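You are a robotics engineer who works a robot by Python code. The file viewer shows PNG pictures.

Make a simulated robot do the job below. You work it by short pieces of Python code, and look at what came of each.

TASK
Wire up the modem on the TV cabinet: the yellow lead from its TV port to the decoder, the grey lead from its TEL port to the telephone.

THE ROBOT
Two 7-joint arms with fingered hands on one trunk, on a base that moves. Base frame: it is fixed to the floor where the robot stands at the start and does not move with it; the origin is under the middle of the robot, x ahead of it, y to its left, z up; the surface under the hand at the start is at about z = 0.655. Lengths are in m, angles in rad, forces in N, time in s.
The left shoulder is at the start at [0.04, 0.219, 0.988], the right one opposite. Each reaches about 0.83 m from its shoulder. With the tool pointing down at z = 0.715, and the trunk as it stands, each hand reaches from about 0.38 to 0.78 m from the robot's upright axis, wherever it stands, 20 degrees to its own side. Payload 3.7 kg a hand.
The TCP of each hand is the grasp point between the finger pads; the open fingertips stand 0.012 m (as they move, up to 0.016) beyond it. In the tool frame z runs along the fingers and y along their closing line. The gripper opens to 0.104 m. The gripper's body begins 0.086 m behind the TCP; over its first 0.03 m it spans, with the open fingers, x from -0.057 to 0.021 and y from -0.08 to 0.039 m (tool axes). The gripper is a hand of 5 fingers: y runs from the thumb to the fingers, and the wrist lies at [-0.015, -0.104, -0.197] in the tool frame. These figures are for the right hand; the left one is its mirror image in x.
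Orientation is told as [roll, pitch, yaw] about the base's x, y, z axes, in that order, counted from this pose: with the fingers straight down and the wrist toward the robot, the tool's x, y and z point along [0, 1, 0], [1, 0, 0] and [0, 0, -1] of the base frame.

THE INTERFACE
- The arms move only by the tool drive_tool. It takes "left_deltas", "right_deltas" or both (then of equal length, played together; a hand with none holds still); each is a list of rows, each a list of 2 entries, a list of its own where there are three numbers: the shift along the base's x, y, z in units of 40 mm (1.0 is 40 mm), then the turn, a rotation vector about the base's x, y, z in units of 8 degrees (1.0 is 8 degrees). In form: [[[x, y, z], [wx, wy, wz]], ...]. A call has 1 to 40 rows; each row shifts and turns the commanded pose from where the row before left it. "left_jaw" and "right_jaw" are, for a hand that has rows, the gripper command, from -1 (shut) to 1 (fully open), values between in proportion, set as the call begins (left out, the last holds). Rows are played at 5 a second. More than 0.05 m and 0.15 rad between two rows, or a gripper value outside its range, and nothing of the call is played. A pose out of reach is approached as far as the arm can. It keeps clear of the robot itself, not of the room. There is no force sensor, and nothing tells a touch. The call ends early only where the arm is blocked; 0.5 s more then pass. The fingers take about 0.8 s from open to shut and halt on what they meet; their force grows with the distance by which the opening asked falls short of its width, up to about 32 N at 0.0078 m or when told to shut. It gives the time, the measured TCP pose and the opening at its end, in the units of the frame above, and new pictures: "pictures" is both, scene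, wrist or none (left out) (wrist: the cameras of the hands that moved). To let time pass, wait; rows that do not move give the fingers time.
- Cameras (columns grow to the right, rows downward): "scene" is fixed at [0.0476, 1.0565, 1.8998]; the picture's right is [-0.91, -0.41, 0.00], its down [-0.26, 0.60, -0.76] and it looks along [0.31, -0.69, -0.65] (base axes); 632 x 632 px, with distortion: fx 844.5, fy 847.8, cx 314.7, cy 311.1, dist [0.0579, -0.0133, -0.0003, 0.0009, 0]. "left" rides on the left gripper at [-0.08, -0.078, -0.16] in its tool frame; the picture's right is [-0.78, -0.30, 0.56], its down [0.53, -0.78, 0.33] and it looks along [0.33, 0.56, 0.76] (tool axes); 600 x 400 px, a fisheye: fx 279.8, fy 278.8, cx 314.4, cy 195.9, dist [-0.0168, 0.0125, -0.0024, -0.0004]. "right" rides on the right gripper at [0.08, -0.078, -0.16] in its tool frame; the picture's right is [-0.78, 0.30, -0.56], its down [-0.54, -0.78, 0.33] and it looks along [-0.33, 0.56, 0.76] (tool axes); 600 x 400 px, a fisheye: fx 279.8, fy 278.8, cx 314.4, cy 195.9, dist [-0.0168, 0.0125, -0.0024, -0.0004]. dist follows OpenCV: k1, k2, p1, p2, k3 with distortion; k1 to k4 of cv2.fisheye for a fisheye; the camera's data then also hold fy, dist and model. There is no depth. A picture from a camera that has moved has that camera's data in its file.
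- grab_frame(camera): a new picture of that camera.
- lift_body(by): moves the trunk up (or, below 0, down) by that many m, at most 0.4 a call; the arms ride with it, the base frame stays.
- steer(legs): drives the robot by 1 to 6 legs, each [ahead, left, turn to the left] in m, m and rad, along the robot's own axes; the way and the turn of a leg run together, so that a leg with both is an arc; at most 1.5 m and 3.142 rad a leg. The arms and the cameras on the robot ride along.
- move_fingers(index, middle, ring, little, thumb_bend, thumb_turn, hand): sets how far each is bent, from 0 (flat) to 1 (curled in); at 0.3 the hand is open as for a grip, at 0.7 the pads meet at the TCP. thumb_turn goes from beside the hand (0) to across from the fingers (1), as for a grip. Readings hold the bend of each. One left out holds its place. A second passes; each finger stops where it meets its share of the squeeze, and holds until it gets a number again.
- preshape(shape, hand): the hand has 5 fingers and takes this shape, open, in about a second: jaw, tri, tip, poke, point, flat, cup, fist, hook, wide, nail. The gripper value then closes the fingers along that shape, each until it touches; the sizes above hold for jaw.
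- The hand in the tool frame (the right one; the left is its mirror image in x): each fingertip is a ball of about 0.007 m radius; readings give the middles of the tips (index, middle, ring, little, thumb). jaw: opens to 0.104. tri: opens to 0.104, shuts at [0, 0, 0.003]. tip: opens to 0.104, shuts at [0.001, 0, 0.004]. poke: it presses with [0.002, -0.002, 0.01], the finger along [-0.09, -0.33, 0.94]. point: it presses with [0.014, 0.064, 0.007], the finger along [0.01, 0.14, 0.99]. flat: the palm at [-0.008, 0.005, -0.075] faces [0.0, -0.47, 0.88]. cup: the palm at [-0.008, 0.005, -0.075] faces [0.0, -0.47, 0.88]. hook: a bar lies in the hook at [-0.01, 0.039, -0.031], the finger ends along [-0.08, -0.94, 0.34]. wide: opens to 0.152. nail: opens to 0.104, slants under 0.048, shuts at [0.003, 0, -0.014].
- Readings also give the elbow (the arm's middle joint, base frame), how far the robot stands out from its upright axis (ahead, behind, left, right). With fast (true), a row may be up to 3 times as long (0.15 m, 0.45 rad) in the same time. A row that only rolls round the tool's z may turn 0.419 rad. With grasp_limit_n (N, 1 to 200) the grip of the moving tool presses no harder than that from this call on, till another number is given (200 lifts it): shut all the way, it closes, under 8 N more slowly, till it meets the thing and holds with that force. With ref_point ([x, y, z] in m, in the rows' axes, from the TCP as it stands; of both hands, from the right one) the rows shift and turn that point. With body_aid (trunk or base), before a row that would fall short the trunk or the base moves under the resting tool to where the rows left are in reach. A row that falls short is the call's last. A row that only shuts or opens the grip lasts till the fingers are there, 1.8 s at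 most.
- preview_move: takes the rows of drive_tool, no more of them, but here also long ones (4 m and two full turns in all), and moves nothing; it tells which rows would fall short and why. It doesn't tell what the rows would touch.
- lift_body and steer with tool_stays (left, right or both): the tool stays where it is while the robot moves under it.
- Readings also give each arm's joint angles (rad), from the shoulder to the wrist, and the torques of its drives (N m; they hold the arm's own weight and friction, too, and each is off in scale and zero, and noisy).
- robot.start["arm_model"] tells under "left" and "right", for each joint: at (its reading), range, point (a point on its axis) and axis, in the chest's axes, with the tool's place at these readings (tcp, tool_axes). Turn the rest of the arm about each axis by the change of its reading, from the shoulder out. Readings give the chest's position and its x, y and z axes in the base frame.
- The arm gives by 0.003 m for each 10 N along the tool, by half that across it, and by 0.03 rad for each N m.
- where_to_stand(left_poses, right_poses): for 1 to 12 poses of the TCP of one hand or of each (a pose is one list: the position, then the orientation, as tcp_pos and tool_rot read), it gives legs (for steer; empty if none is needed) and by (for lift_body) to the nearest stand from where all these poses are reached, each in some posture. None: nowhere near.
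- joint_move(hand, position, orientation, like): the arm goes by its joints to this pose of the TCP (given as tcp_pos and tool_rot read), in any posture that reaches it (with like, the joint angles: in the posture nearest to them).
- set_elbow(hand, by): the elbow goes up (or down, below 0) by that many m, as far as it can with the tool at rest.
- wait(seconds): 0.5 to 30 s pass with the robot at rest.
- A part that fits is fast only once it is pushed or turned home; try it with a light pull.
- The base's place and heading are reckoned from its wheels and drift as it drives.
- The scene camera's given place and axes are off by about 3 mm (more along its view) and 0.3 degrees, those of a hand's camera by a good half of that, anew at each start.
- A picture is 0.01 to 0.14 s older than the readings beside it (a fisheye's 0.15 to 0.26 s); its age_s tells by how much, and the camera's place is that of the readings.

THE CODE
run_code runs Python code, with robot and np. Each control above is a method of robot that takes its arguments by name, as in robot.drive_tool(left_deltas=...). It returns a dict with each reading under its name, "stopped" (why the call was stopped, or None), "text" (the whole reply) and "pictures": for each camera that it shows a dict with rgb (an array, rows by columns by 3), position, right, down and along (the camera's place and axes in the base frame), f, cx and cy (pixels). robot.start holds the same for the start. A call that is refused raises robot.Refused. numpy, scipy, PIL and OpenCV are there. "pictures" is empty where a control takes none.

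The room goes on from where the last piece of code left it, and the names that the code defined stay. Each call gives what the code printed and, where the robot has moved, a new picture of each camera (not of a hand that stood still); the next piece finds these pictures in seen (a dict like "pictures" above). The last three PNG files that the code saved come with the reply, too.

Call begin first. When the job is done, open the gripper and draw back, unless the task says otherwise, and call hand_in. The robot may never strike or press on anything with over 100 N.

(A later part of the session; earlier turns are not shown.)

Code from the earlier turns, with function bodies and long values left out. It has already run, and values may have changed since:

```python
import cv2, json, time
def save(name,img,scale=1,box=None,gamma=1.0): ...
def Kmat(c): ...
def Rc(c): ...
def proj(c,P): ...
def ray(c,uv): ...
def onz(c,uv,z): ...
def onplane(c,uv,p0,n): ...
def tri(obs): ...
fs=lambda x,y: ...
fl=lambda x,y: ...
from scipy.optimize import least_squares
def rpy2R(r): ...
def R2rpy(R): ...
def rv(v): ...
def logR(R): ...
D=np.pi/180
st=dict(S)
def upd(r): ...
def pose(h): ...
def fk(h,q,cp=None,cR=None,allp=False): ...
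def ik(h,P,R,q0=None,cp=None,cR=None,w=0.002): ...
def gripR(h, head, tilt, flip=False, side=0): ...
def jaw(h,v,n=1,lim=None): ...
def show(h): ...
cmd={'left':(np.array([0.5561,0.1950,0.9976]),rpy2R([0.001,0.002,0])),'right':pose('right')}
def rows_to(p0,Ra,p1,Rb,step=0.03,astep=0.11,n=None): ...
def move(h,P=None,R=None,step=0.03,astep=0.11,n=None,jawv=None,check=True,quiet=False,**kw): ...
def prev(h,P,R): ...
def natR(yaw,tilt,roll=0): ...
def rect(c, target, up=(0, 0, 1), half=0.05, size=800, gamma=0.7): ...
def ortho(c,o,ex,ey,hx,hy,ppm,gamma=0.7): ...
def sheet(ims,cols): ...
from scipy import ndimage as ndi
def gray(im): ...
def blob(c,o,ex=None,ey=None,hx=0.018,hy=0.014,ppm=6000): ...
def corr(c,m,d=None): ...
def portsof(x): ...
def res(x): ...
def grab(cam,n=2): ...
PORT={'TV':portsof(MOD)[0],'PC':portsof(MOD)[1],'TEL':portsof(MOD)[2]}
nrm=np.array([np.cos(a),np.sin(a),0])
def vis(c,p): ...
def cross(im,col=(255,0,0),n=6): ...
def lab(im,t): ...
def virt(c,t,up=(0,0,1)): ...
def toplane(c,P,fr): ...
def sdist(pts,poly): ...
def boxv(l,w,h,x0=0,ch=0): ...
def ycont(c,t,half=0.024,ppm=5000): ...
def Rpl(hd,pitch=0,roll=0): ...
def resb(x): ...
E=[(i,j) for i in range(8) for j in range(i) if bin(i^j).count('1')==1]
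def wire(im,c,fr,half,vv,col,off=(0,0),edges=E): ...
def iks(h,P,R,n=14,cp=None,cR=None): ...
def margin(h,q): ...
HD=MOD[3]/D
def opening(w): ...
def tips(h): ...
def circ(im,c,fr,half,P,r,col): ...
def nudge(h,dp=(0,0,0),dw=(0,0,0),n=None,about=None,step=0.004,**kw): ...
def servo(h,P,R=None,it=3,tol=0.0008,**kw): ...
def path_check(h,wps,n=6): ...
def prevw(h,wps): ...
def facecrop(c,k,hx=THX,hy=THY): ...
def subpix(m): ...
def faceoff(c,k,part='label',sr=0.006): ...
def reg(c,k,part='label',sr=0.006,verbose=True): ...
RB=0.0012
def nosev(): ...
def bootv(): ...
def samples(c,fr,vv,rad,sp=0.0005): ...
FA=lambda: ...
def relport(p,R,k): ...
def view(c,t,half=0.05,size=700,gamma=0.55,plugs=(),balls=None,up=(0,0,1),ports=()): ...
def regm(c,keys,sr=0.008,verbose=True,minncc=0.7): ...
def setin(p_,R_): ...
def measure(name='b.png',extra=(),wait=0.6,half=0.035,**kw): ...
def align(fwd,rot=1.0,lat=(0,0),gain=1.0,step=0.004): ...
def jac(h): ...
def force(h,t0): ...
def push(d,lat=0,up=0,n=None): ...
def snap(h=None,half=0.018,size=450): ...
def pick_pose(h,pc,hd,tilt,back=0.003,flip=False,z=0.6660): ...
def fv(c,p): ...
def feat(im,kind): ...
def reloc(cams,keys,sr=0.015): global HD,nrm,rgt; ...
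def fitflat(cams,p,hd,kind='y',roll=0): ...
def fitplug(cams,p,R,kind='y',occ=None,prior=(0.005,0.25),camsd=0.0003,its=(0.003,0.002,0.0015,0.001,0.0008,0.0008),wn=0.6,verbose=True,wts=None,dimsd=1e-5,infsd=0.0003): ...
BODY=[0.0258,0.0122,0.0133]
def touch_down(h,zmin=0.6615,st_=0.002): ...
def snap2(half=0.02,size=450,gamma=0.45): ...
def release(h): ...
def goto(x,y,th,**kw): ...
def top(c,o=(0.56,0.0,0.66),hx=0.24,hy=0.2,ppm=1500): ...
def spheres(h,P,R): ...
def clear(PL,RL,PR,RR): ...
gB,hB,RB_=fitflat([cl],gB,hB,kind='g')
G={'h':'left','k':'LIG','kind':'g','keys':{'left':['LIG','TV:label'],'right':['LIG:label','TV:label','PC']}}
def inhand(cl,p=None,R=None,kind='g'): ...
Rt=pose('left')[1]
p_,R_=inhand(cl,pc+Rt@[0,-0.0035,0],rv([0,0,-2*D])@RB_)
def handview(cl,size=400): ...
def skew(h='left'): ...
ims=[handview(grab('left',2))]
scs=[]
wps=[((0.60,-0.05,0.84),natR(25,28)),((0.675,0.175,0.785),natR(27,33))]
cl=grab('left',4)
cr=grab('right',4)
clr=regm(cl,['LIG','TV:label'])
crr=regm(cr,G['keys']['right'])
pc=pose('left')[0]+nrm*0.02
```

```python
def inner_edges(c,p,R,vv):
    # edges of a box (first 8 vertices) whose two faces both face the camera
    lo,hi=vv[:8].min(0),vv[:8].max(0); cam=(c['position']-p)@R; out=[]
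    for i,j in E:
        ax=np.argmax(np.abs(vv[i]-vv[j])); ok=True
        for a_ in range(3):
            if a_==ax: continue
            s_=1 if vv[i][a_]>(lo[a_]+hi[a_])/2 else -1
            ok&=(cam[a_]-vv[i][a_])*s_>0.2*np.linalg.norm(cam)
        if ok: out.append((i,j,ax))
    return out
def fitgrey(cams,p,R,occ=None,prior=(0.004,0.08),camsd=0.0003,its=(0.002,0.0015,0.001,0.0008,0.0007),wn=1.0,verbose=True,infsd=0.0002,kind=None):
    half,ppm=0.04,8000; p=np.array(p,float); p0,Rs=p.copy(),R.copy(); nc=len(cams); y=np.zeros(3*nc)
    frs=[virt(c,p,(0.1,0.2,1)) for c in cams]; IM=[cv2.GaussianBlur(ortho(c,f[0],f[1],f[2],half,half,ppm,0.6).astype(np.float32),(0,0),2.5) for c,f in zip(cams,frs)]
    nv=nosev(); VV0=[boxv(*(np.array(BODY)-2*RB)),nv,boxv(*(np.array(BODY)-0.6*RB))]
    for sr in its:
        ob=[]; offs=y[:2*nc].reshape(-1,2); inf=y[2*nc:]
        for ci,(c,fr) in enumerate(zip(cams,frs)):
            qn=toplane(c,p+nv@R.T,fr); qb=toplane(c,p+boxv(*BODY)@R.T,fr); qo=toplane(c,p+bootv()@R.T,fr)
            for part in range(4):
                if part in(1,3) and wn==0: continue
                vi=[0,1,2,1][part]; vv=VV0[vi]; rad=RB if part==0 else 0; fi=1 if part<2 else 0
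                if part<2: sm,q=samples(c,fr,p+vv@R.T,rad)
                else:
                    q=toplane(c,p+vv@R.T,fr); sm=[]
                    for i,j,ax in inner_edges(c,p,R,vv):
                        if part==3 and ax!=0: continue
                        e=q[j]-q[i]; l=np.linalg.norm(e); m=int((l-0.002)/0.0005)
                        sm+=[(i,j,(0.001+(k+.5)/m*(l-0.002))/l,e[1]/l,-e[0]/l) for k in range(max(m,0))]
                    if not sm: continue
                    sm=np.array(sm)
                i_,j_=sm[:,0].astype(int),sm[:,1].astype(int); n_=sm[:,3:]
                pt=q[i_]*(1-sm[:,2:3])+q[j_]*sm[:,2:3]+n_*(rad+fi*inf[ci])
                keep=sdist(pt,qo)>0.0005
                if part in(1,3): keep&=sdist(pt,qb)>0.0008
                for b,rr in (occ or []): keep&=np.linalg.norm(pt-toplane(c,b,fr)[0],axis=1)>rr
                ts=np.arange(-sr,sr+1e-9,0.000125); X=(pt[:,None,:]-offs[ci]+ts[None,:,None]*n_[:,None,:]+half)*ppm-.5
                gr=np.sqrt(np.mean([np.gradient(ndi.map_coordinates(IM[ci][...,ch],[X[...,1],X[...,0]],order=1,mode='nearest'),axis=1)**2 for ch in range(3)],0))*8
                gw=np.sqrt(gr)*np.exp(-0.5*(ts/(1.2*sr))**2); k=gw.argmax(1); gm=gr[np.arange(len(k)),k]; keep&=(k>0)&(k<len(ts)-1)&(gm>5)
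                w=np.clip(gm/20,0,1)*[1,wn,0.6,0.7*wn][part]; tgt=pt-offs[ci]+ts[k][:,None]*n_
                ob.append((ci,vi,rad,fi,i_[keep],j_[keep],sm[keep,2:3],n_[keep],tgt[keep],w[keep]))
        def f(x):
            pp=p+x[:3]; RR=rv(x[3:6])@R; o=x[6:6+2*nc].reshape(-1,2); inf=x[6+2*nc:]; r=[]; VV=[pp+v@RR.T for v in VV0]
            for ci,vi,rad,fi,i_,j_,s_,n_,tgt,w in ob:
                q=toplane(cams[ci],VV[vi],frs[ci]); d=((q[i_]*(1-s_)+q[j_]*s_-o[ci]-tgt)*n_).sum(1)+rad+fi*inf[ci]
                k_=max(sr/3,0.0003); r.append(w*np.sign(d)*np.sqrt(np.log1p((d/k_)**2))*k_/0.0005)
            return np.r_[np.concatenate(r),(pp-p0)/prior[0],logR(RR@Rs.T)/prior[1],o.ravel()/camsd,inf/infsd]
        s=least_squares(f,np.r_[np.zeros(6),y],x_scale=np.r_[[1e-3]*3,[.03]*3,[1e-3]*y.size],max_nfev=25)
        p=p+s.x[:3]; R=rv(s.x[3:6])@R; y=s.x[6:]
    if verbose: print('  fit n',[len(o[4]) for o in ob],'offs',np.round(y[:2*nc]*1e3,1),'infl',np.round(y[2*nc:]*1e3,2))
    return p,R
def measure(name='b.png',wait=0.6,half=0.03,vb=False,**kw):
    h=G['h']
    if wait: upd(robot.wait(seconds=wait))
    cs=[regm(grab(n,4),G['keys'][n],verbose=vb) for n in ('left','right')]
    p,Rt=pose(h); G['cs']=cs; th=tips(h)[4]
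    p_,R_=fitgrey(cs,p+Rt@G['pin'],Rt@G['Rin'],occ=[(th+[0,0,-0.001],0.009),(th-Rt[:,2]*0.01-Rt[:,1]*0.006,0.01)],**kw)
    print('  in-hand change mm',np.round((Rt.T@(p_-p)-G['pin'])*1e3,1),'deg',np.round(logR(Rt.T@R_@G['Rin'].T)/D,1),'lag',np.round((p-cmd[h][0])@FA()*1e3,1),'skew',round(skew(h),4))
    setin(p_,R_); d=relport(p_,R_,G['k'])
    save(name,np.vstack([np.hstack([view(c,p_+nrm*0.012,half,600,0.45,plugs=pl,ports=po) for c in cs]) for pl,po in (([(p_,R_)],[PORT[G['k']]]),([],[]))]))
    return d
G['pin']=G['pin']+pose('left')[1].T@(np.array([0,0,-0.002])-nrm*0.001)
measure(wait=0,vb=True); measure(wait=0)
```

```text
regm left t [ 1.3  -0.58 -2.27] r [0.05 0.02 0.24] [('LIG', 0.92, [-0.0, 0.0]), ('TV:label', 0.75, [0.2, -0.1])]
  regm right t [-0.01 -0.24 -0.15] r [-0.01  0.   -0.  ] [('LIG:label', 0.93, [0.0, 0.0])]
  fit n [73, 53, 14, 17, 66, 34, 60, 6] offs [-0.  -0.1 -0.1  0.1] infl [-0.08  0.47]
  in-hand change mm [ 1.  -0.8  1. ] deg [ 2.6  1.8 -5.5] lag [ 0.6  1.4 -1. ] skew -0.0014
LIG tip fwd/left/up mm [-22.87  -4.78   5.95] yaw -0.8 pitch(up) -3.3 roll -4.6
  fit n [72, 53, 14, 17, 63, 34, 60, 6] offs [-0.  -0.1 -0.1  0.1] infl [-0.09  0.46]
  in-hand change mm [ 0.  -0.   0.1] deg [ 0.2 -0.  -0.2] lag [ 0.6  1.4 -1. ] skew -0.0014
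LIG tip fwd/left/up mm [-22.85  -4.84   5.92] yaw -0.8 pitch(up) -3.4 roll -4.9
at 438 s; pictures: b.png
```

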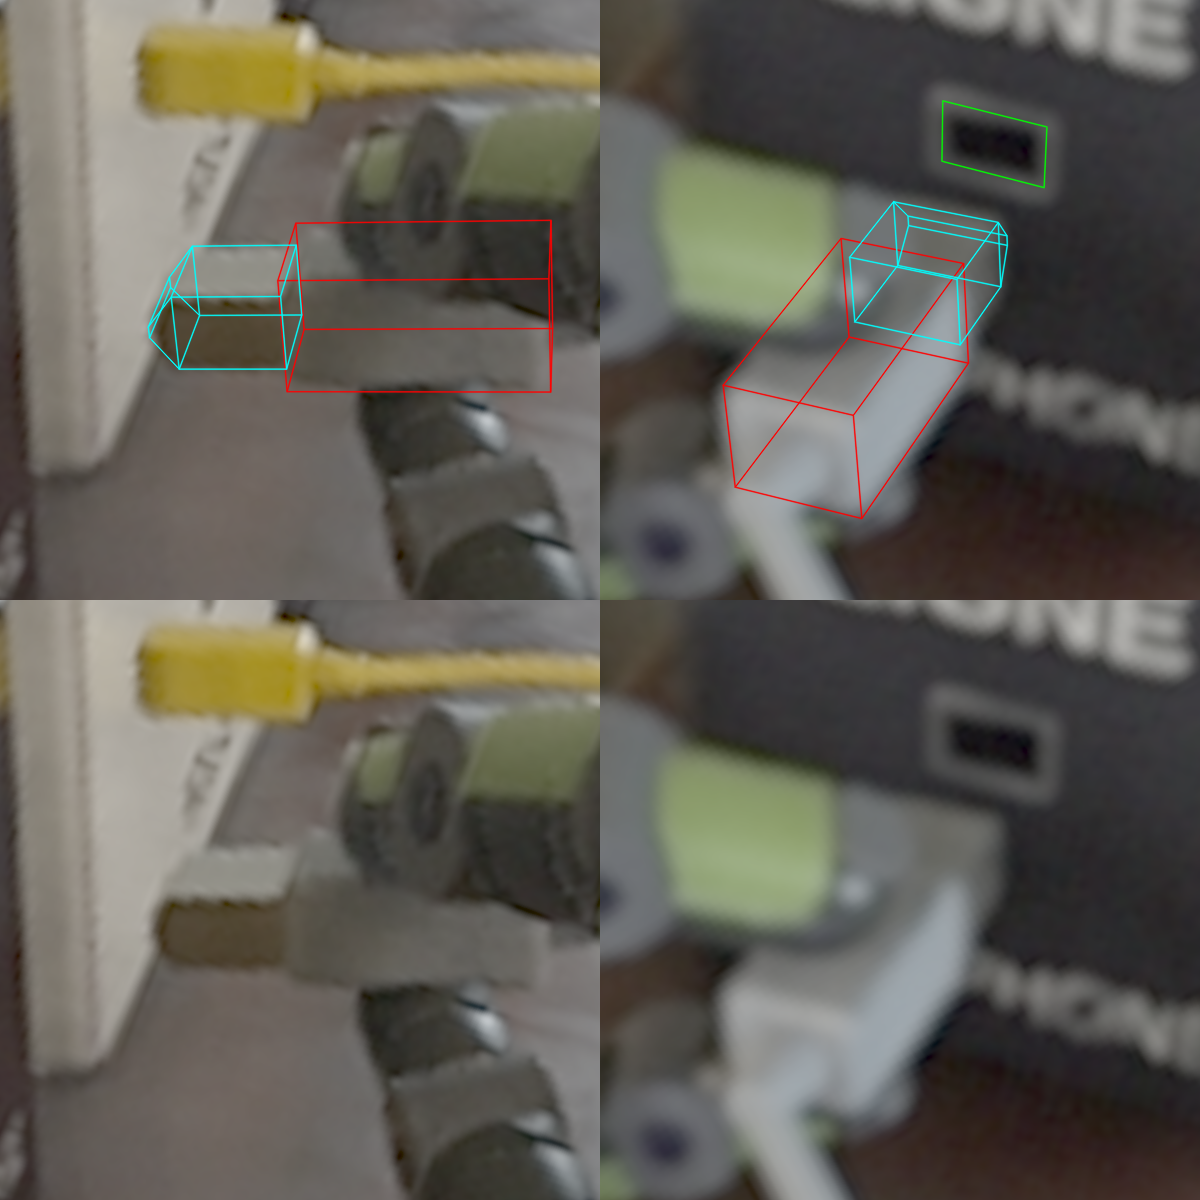

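```python
align(-0.014,rot=(0.5,0.6,0.6))
d=measure()
print(d)
```

```text
align move mm [ 8.9  4.8 -5.9] deg [ 2.4 -2.1  0.4]
  fit n [77, 52, 14, 17, 65, 38, 63, 7] offs [-0.  -0.1 -0.1  0.1] infl [-0.12  0.54]
  in-hand change mm [0.  0.7 1. ] deg [-0.1 -0.6  0.9] lag [ 0.1  2.  -1.3] skew -0.0014
LIG tip fwd/left/up mm [-14.1   -0.31  -0.61] yaw -0.1 pitch(up) -0.5 roll -1.7
[-0.0141 -0.0003 -0.0006]
at 441 s; pictures: scene, left, b.png
```

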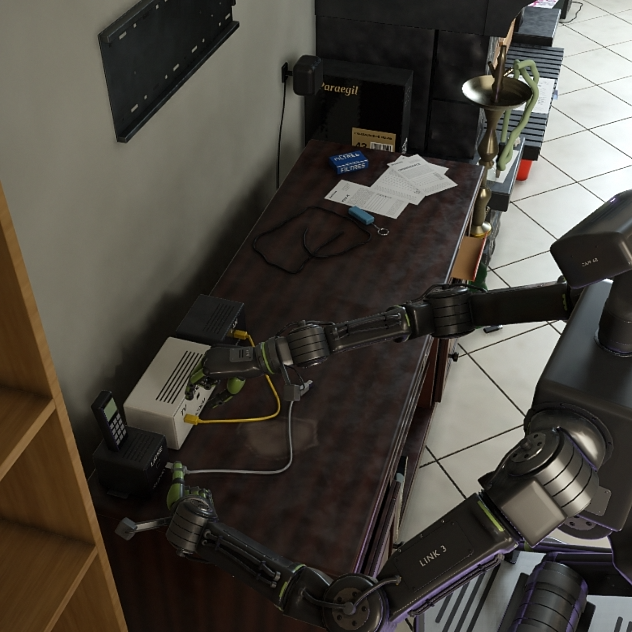

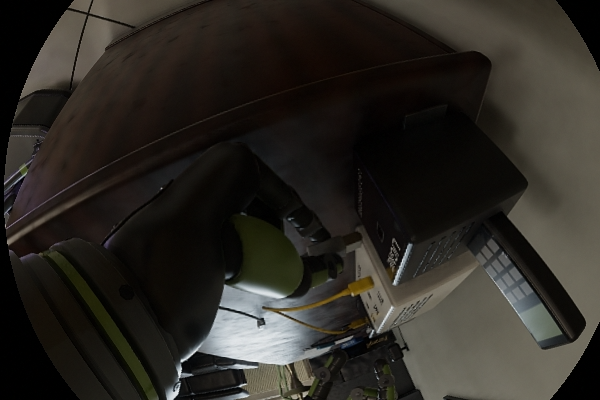

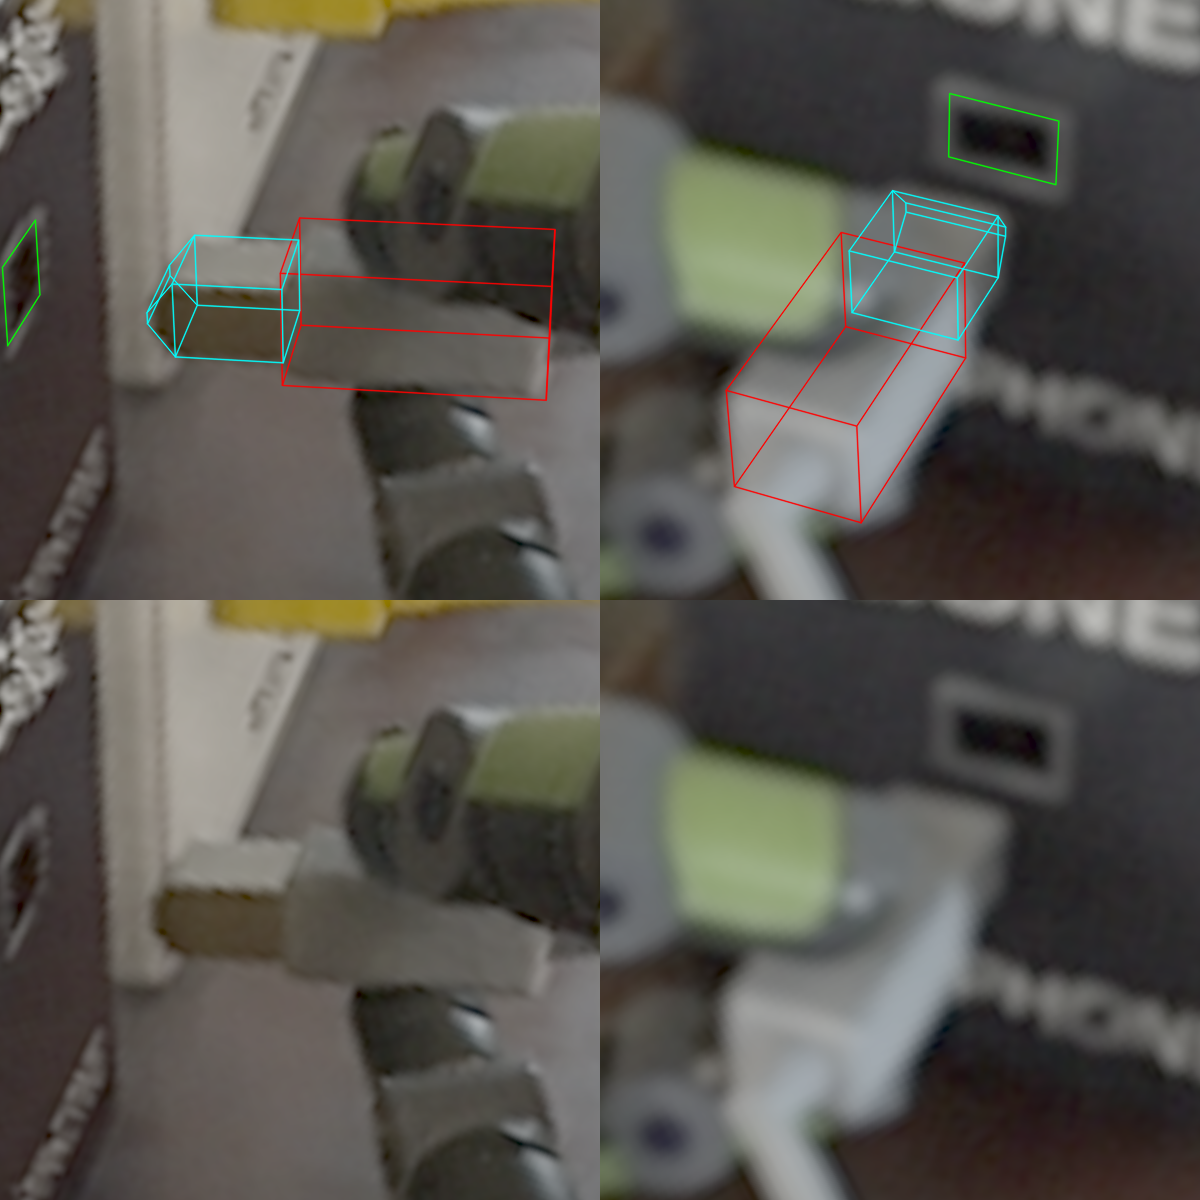

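```python
align(-0.007,rot=(0.5,0.6,0.6))
d=measure()
print(d)
```

```text
align move mm [7.1 0.3 0.6] deg [ 0.9 -0.3  0.1]
  fit n [77, 49, 17, 18, 71, 38, 62, 7] offs [-0.  -0.1 -0.1  0.1] infl [-0.25  0.49]
  in-hand change mm [ 0.2  0.5 -0.3] deg [0.1 0.6 0.6] lag [ 0.2  1.1 -0.2] skew -0.0014
LIG tip fwd/left/up mm [-7.18 -0.92  0.89] yaw -0.6 pitch(up) 0.3 roll -1.0
[-0.0072 -0.0009  0.0009]
at 442 s; pictures: scene, left, b.png
```

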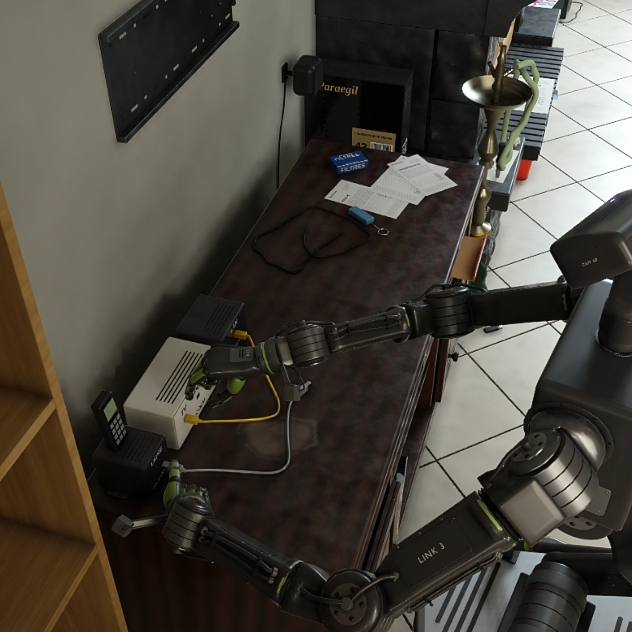

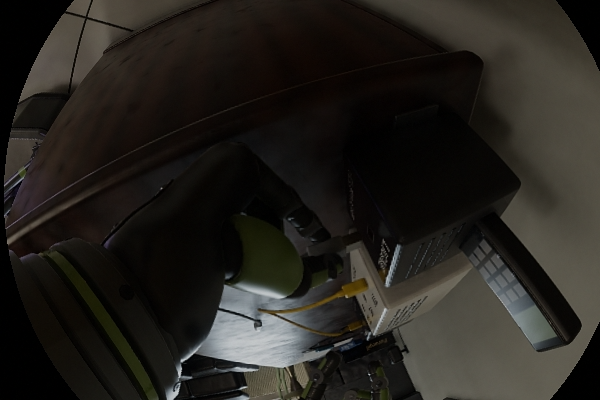

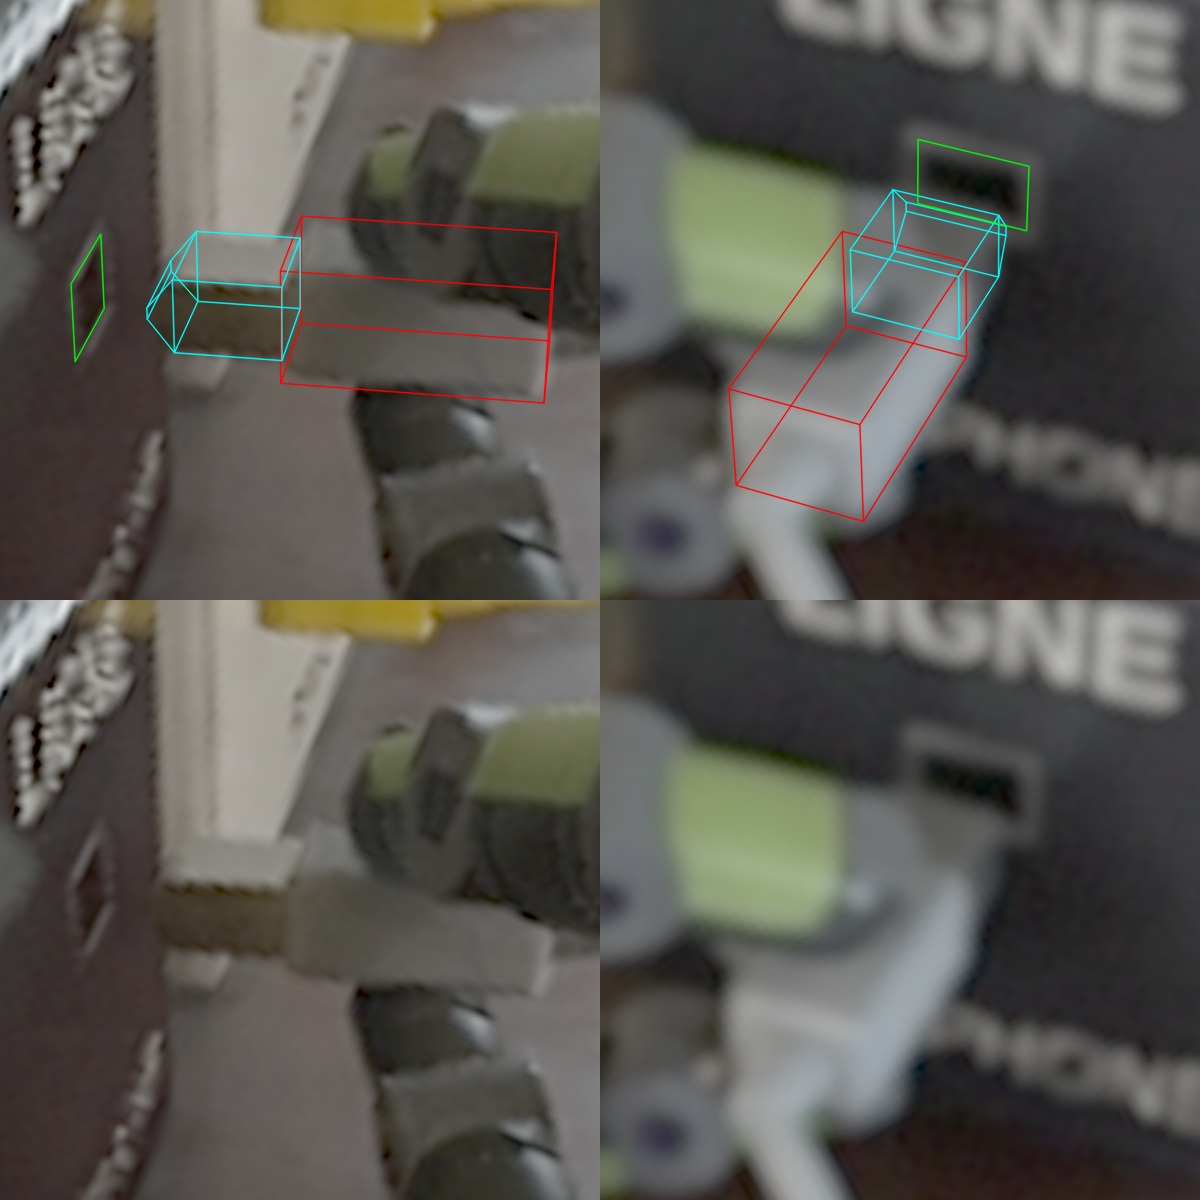

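```python
align(-0.002,rot=(0.3,0.5,0.5),gain=0.8)
d=measure(half=0.022)
print(d)
tq0=np.array(st['left_joint torques'])
```

```text
align move mm [ 5.2  0.7 -0.7] deg [0.3 0.1 0.3]
  fit n [73, 49, 22, 17, 74, 33, 61, 7] offs [ 0. -0. -0.  0.] infl [-0.22  0.3 ]
  in-hand change mm [-0.  -0.3 -1. ] deg [ 0.3  1.8 -1.2] lag [ 0.8 -0.1  0. ] skew -0.0014
LIG tip fwd/left/up mm [-1.88 -1.25  0.18] yaw -2.0 pitch(up) -0.9 roll -1.5
[-0.0019 -0.0012  0.0002]
at 443 s; pictures: scene, left, b.png
```

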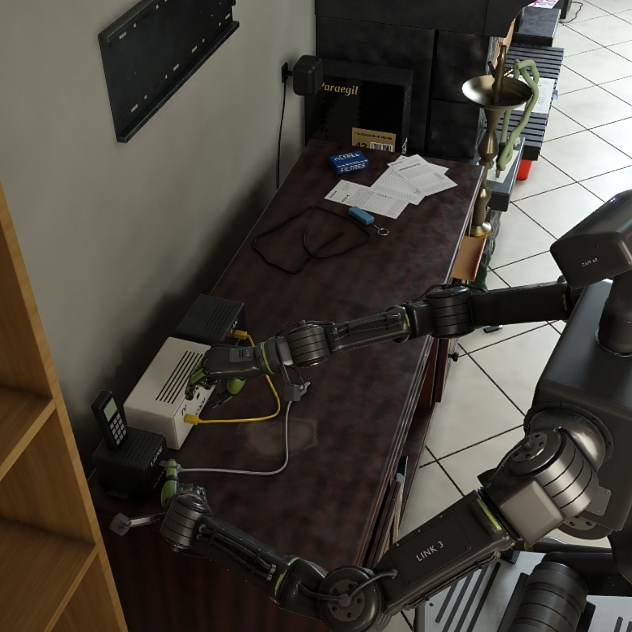

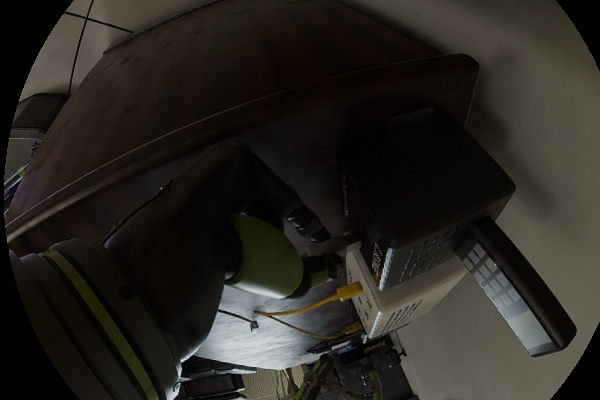

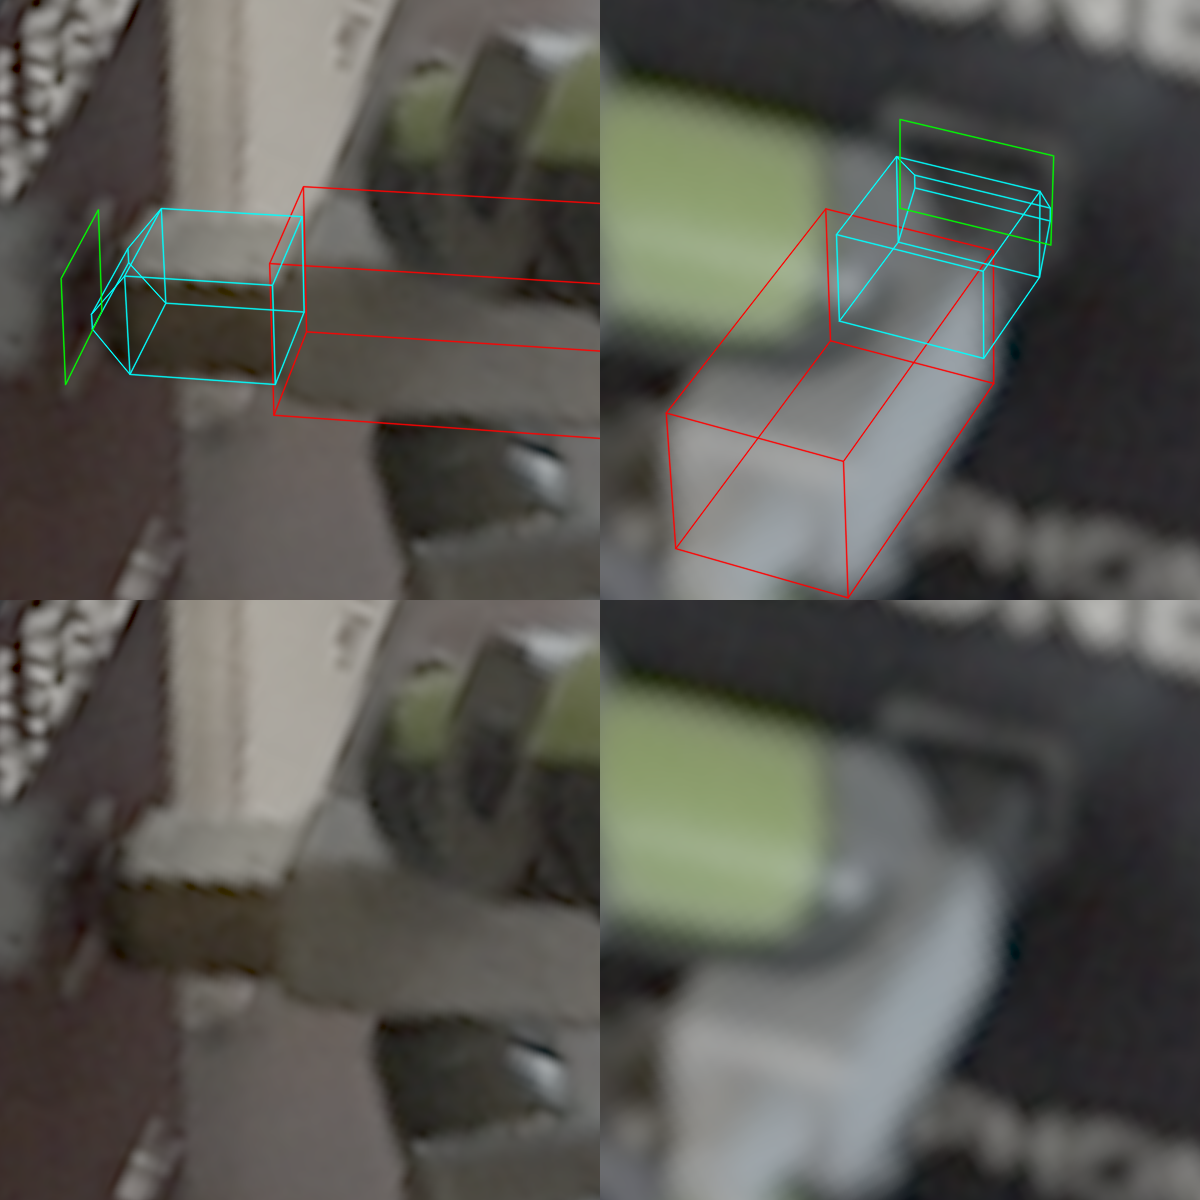

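```python
ims=[]
push(0.001,lat=0.001); ims.append(snap2())
push(0.003); ims.append(snap2())
push(0.003); ims.append(snap2())
save('b.png',np.hstack(ims))
```

```text
push 0.001 pos [-31.1   8.   -2.2] lag [ 0.4  0.4 -1.5] F [ 3.8 -0.9 -0.8] w 0.0001
  push 0.003 pos [-27.2   8.7  -0.3] lag [1.3 1.1 0.4] F [ 3.  -0.9 -0.1] w 0.0005
  push 0.003 pos [-26.4   9.5  -1.2] lag [-0.8  1.9 -0.5] F [ 5.8 -1.7 -1. ] w 0.0018
at 446 s; pictures: scene, left, b.png
```

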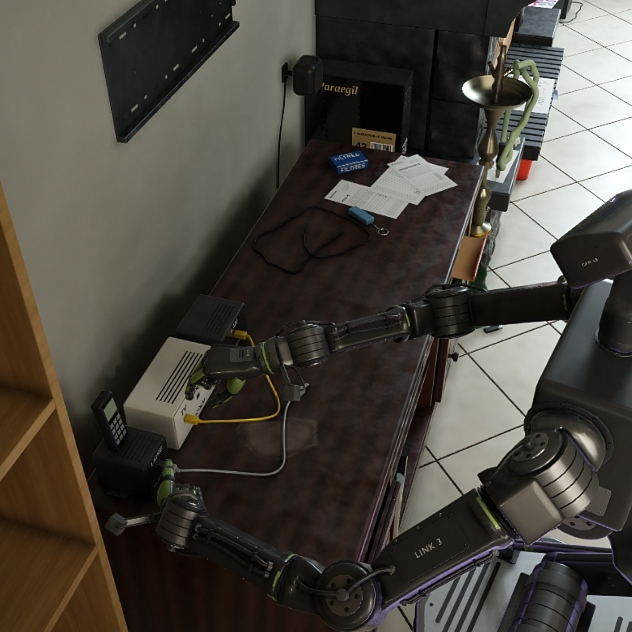

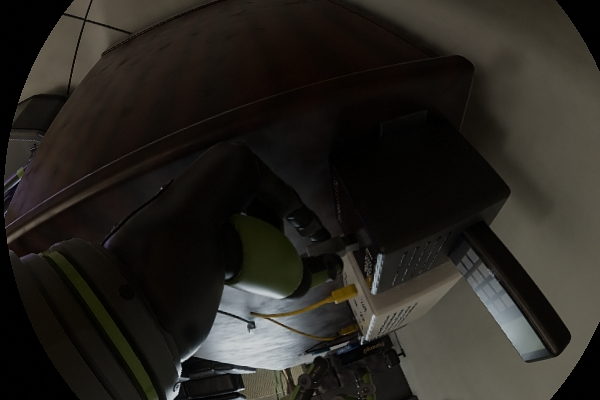

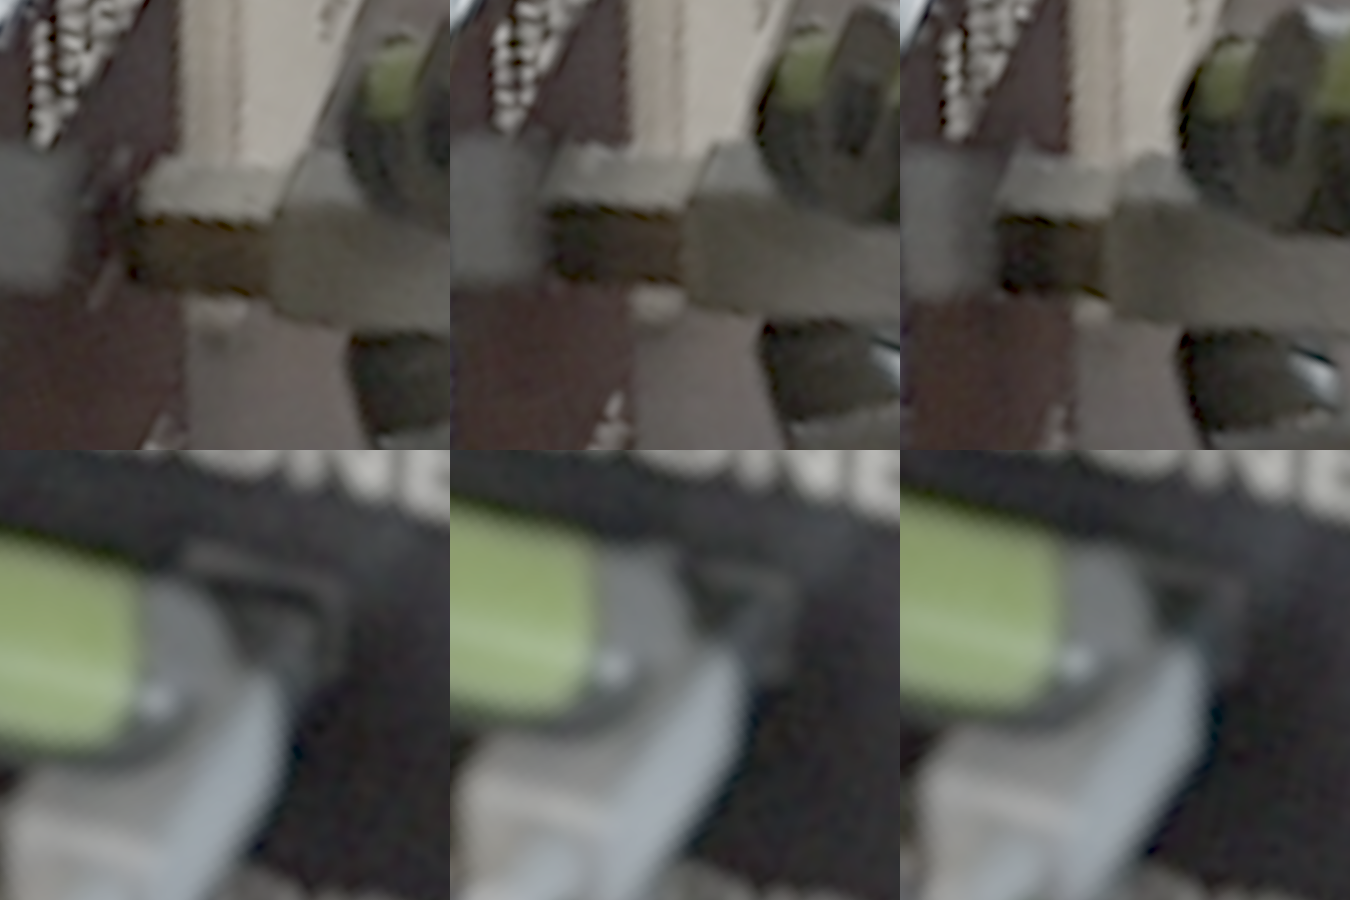

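```python
ims=[]
push(0.002); ims.append(snap2())
jaw('left',-1,2,lim=200); print(st['left_width'],skew('left')); ims.append(snap2())
push(0.002); ims.append(snap2())
save('b.png',np.hstack(ims))
```

```text
push 0.002 pos [-24.3   8.5  -1.8] lag [-0.8  1.  -1.1] F [ 6.7 -1.9 -0.5] w 0.0018
0.0006 0.0003
  push 0.002 pos [-22.8   8.4  -1.5] lag [-1.2  0.8 -0.8] F [ 8.5 -1.5 -1.4] w 0.0008
at 448 s; pictures: scene, left, b.png
```

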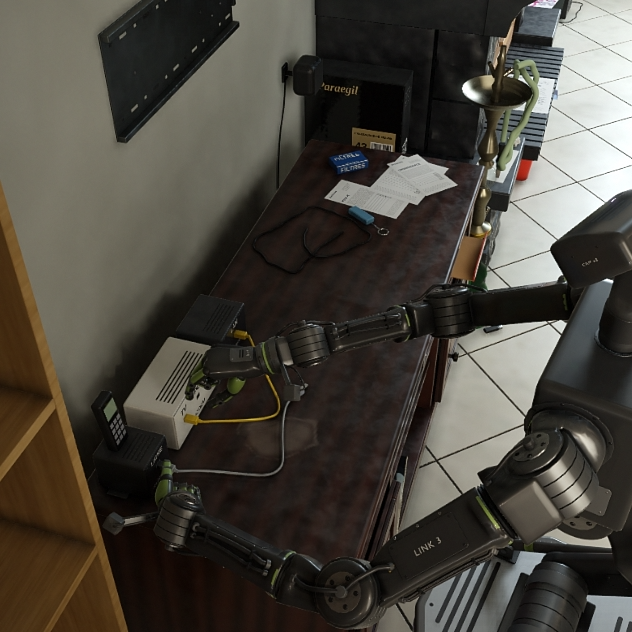

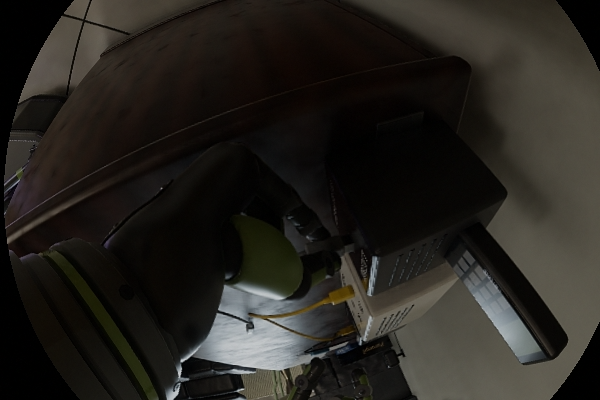

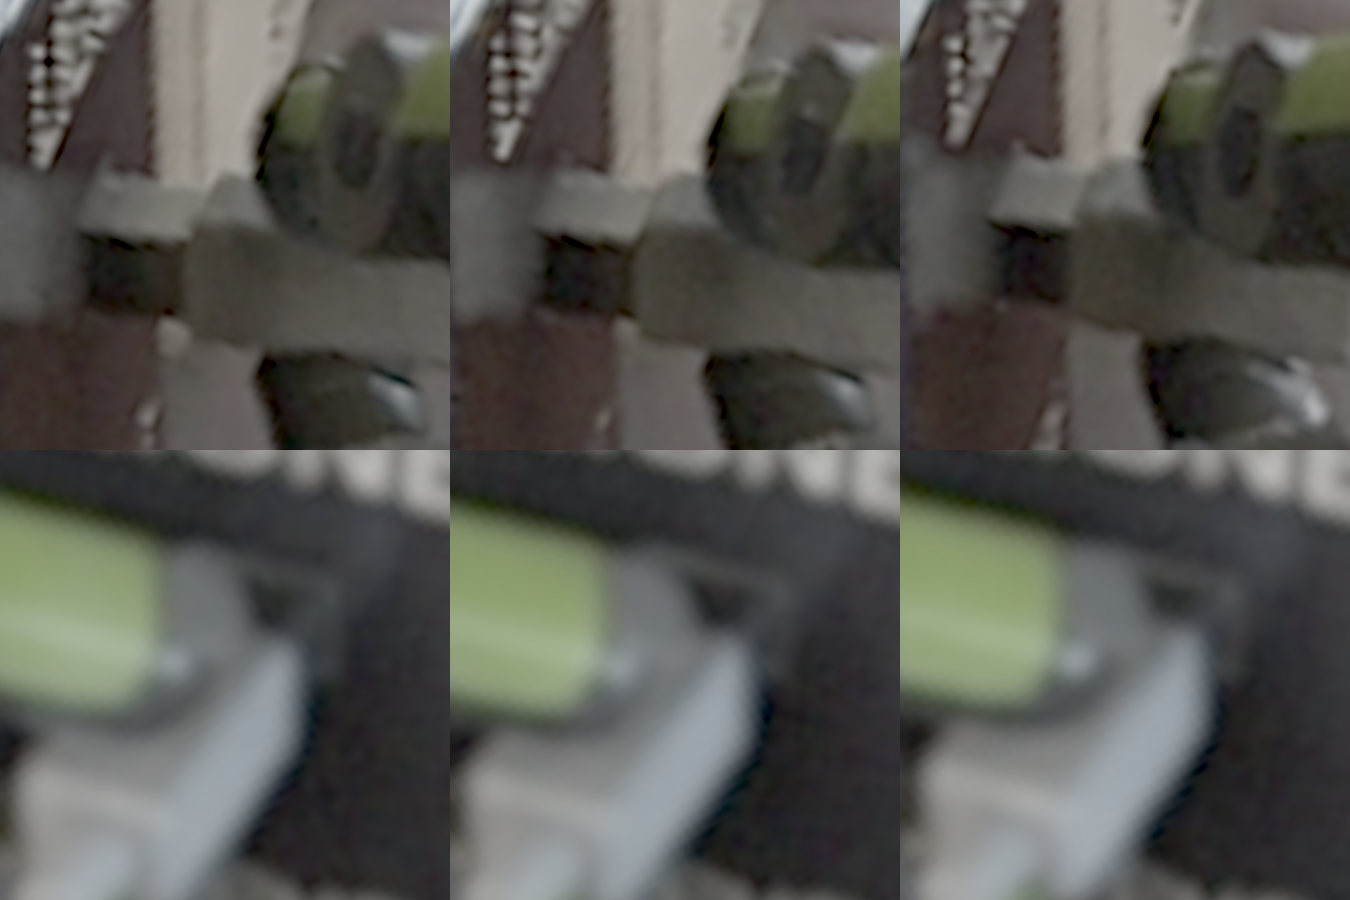

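```python
ims=[]
for i in range(3):
    push(0.002); ims.append(snap2())
save('b.png',np.hstack(ims))
```

```text
push 0.002 pos [-20.8   8.7  -1.7] lag [-1.3  1.1 -1. ] F [ 9.7 -1.9 -1.6] w 0.0008
  push 0.002 pos [-20.3   7.9  -1.8] lag [-2.8  0.4 -1.1] F [14.1 -3.1 -2.2] w 0.0009
  push 0.002 pos [-19.6   8.6   0. ] lag [-4.1  1.1  0.7] F [15.3 -2.1 -2.6] w 0.0012
at 450 s; pictures: scene, b.png
```

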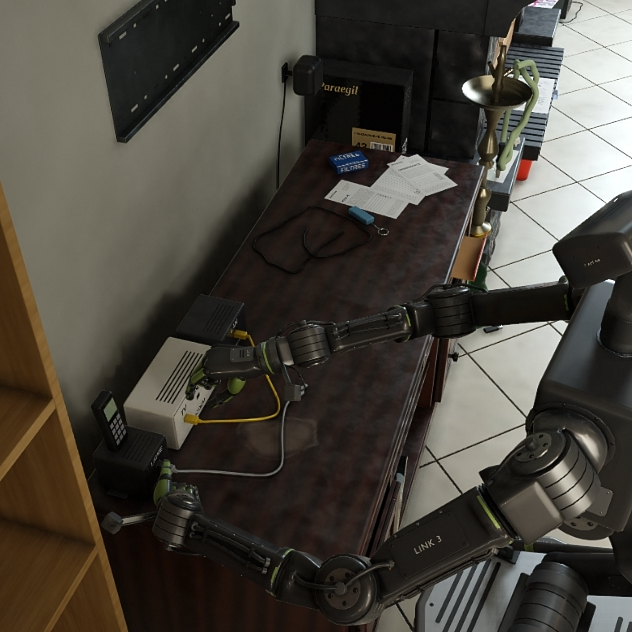

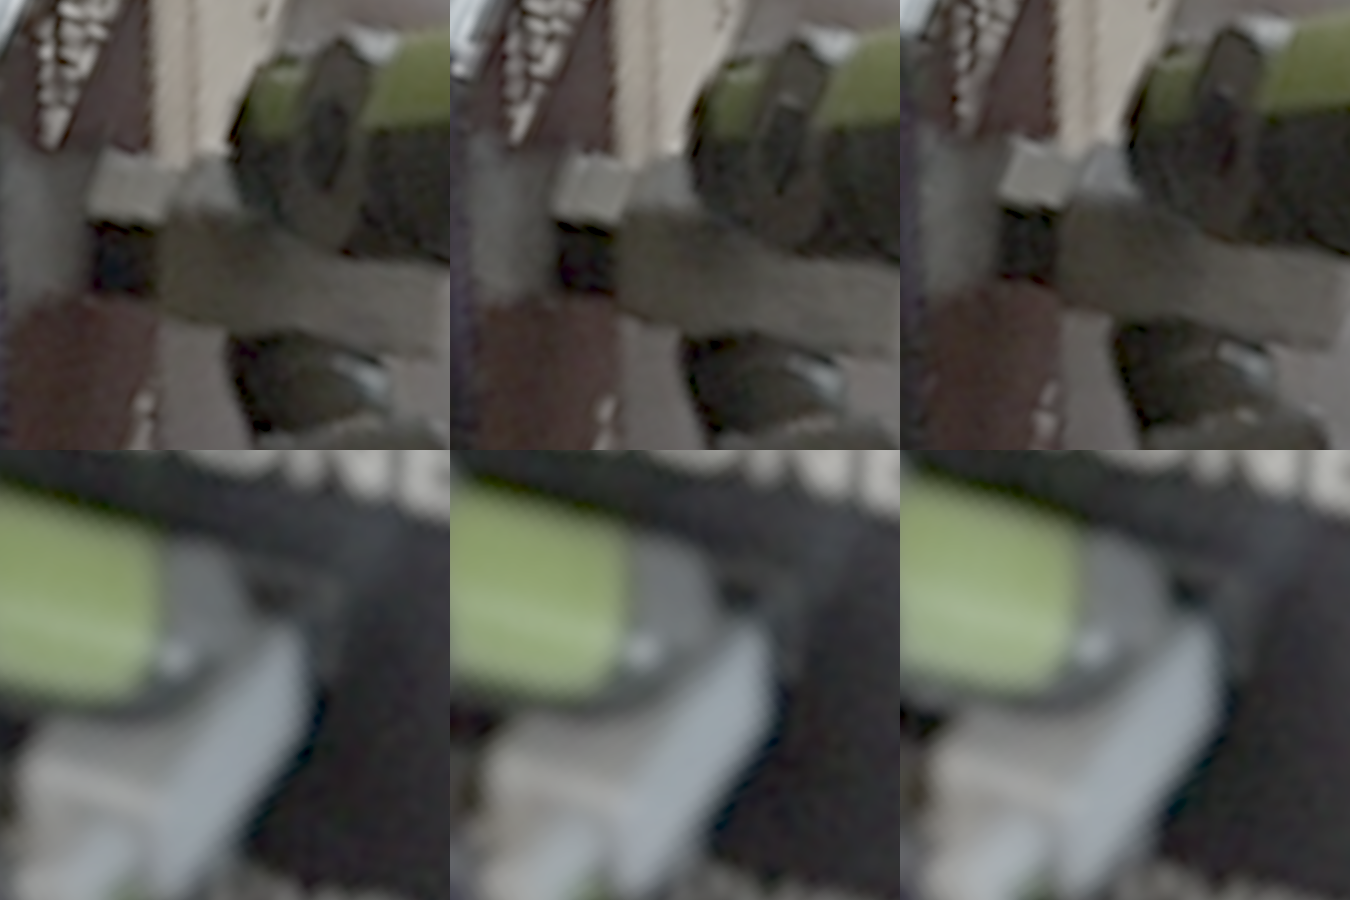

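```python
ims=[]
push(0.0015,up=0.0012,lat=0.0005); ims.append(snap2())
push(0.002); ims.append(snap2())
save('b.png',np.hstack(ims))
```

```text
push 0.0015 pos [-19.1   9.    0.3] lag [-5.   0.9 -0.2] F [21.3 -2.6 -3.1] w 0.0011
  push 0.002 pos [-17.    9.9   0.2] lag [-4.9  1.8 -0.3] F [22.2 -2.7 -5.2] w 0.0015
at 451 s; pictures: scene, b.png
```

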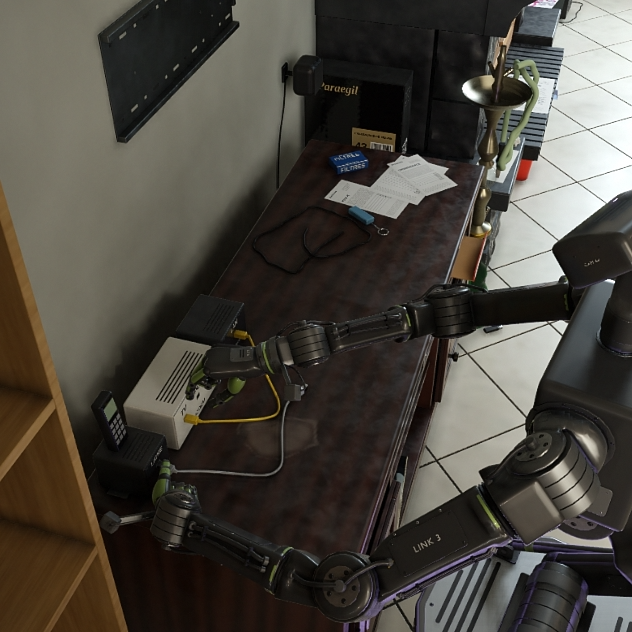

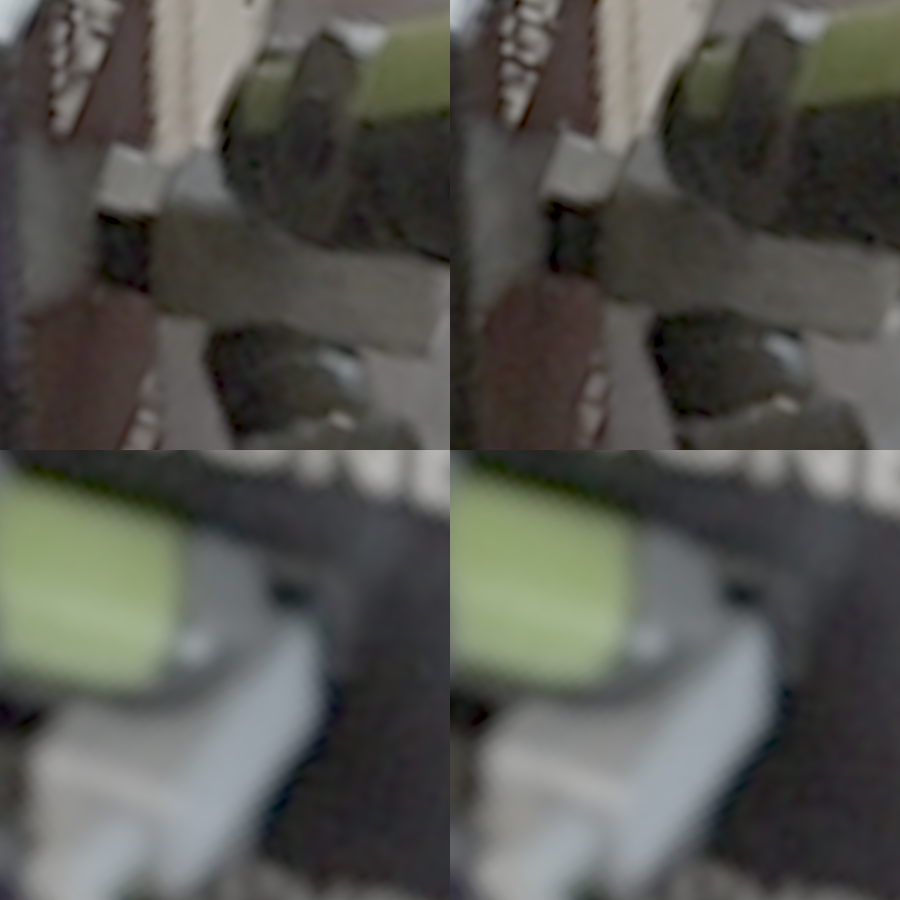

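```python
cl=grab('left',4); cr=grab('right',4)
a=regm(dict(cr),['LIG:label'],verbose=True); b=regm(dict(cr),['TV:label','PC'],verbose=True)
print(a['shift'],b['shift'],G['cs'][1]['shift'])
cl['position']=cl['position']+G['cs'][0]['shift']; cr['position']=cr['position']+G['cs'][1]['shift']
save('b.png',np.hstack([view(c,PORT['LIG']-nrm*0.01,0.045,700,0.45) for c in (cl,cr)]))
print(pose('left')[0],cmd['left'][0],np.round(logR(pose('left')[1]@cmd['left'][1].T)/D,2),tips('left'))
```

```text
  regm right t [-0.58  0.5  -0.4 ] r [-0.    0.01  0.01] [('LIG:label', 0.87, [-0.0, 0.0])]
  regm right t [0. 0. 0.] r [0. 0. 0.] []
[-0.0006  0.0005 -0.0004] [0. 0. 0.] [-0.     -0.0003 -0.0002]
[0.6933 0.2882 0.7057] [0.6984 0.2869 0.706 ] [-0.02  0.46 -0.25] [[0.6964 0.2855 0.6963]
 [0.6527 0.3319 0.7098]
 [0.6351 0.3279 0.7123]
 [0.6214 0.3247 0.7121]
 [0.693  0.2848 0.7165]]
at 451 s; pictures: b.png
```

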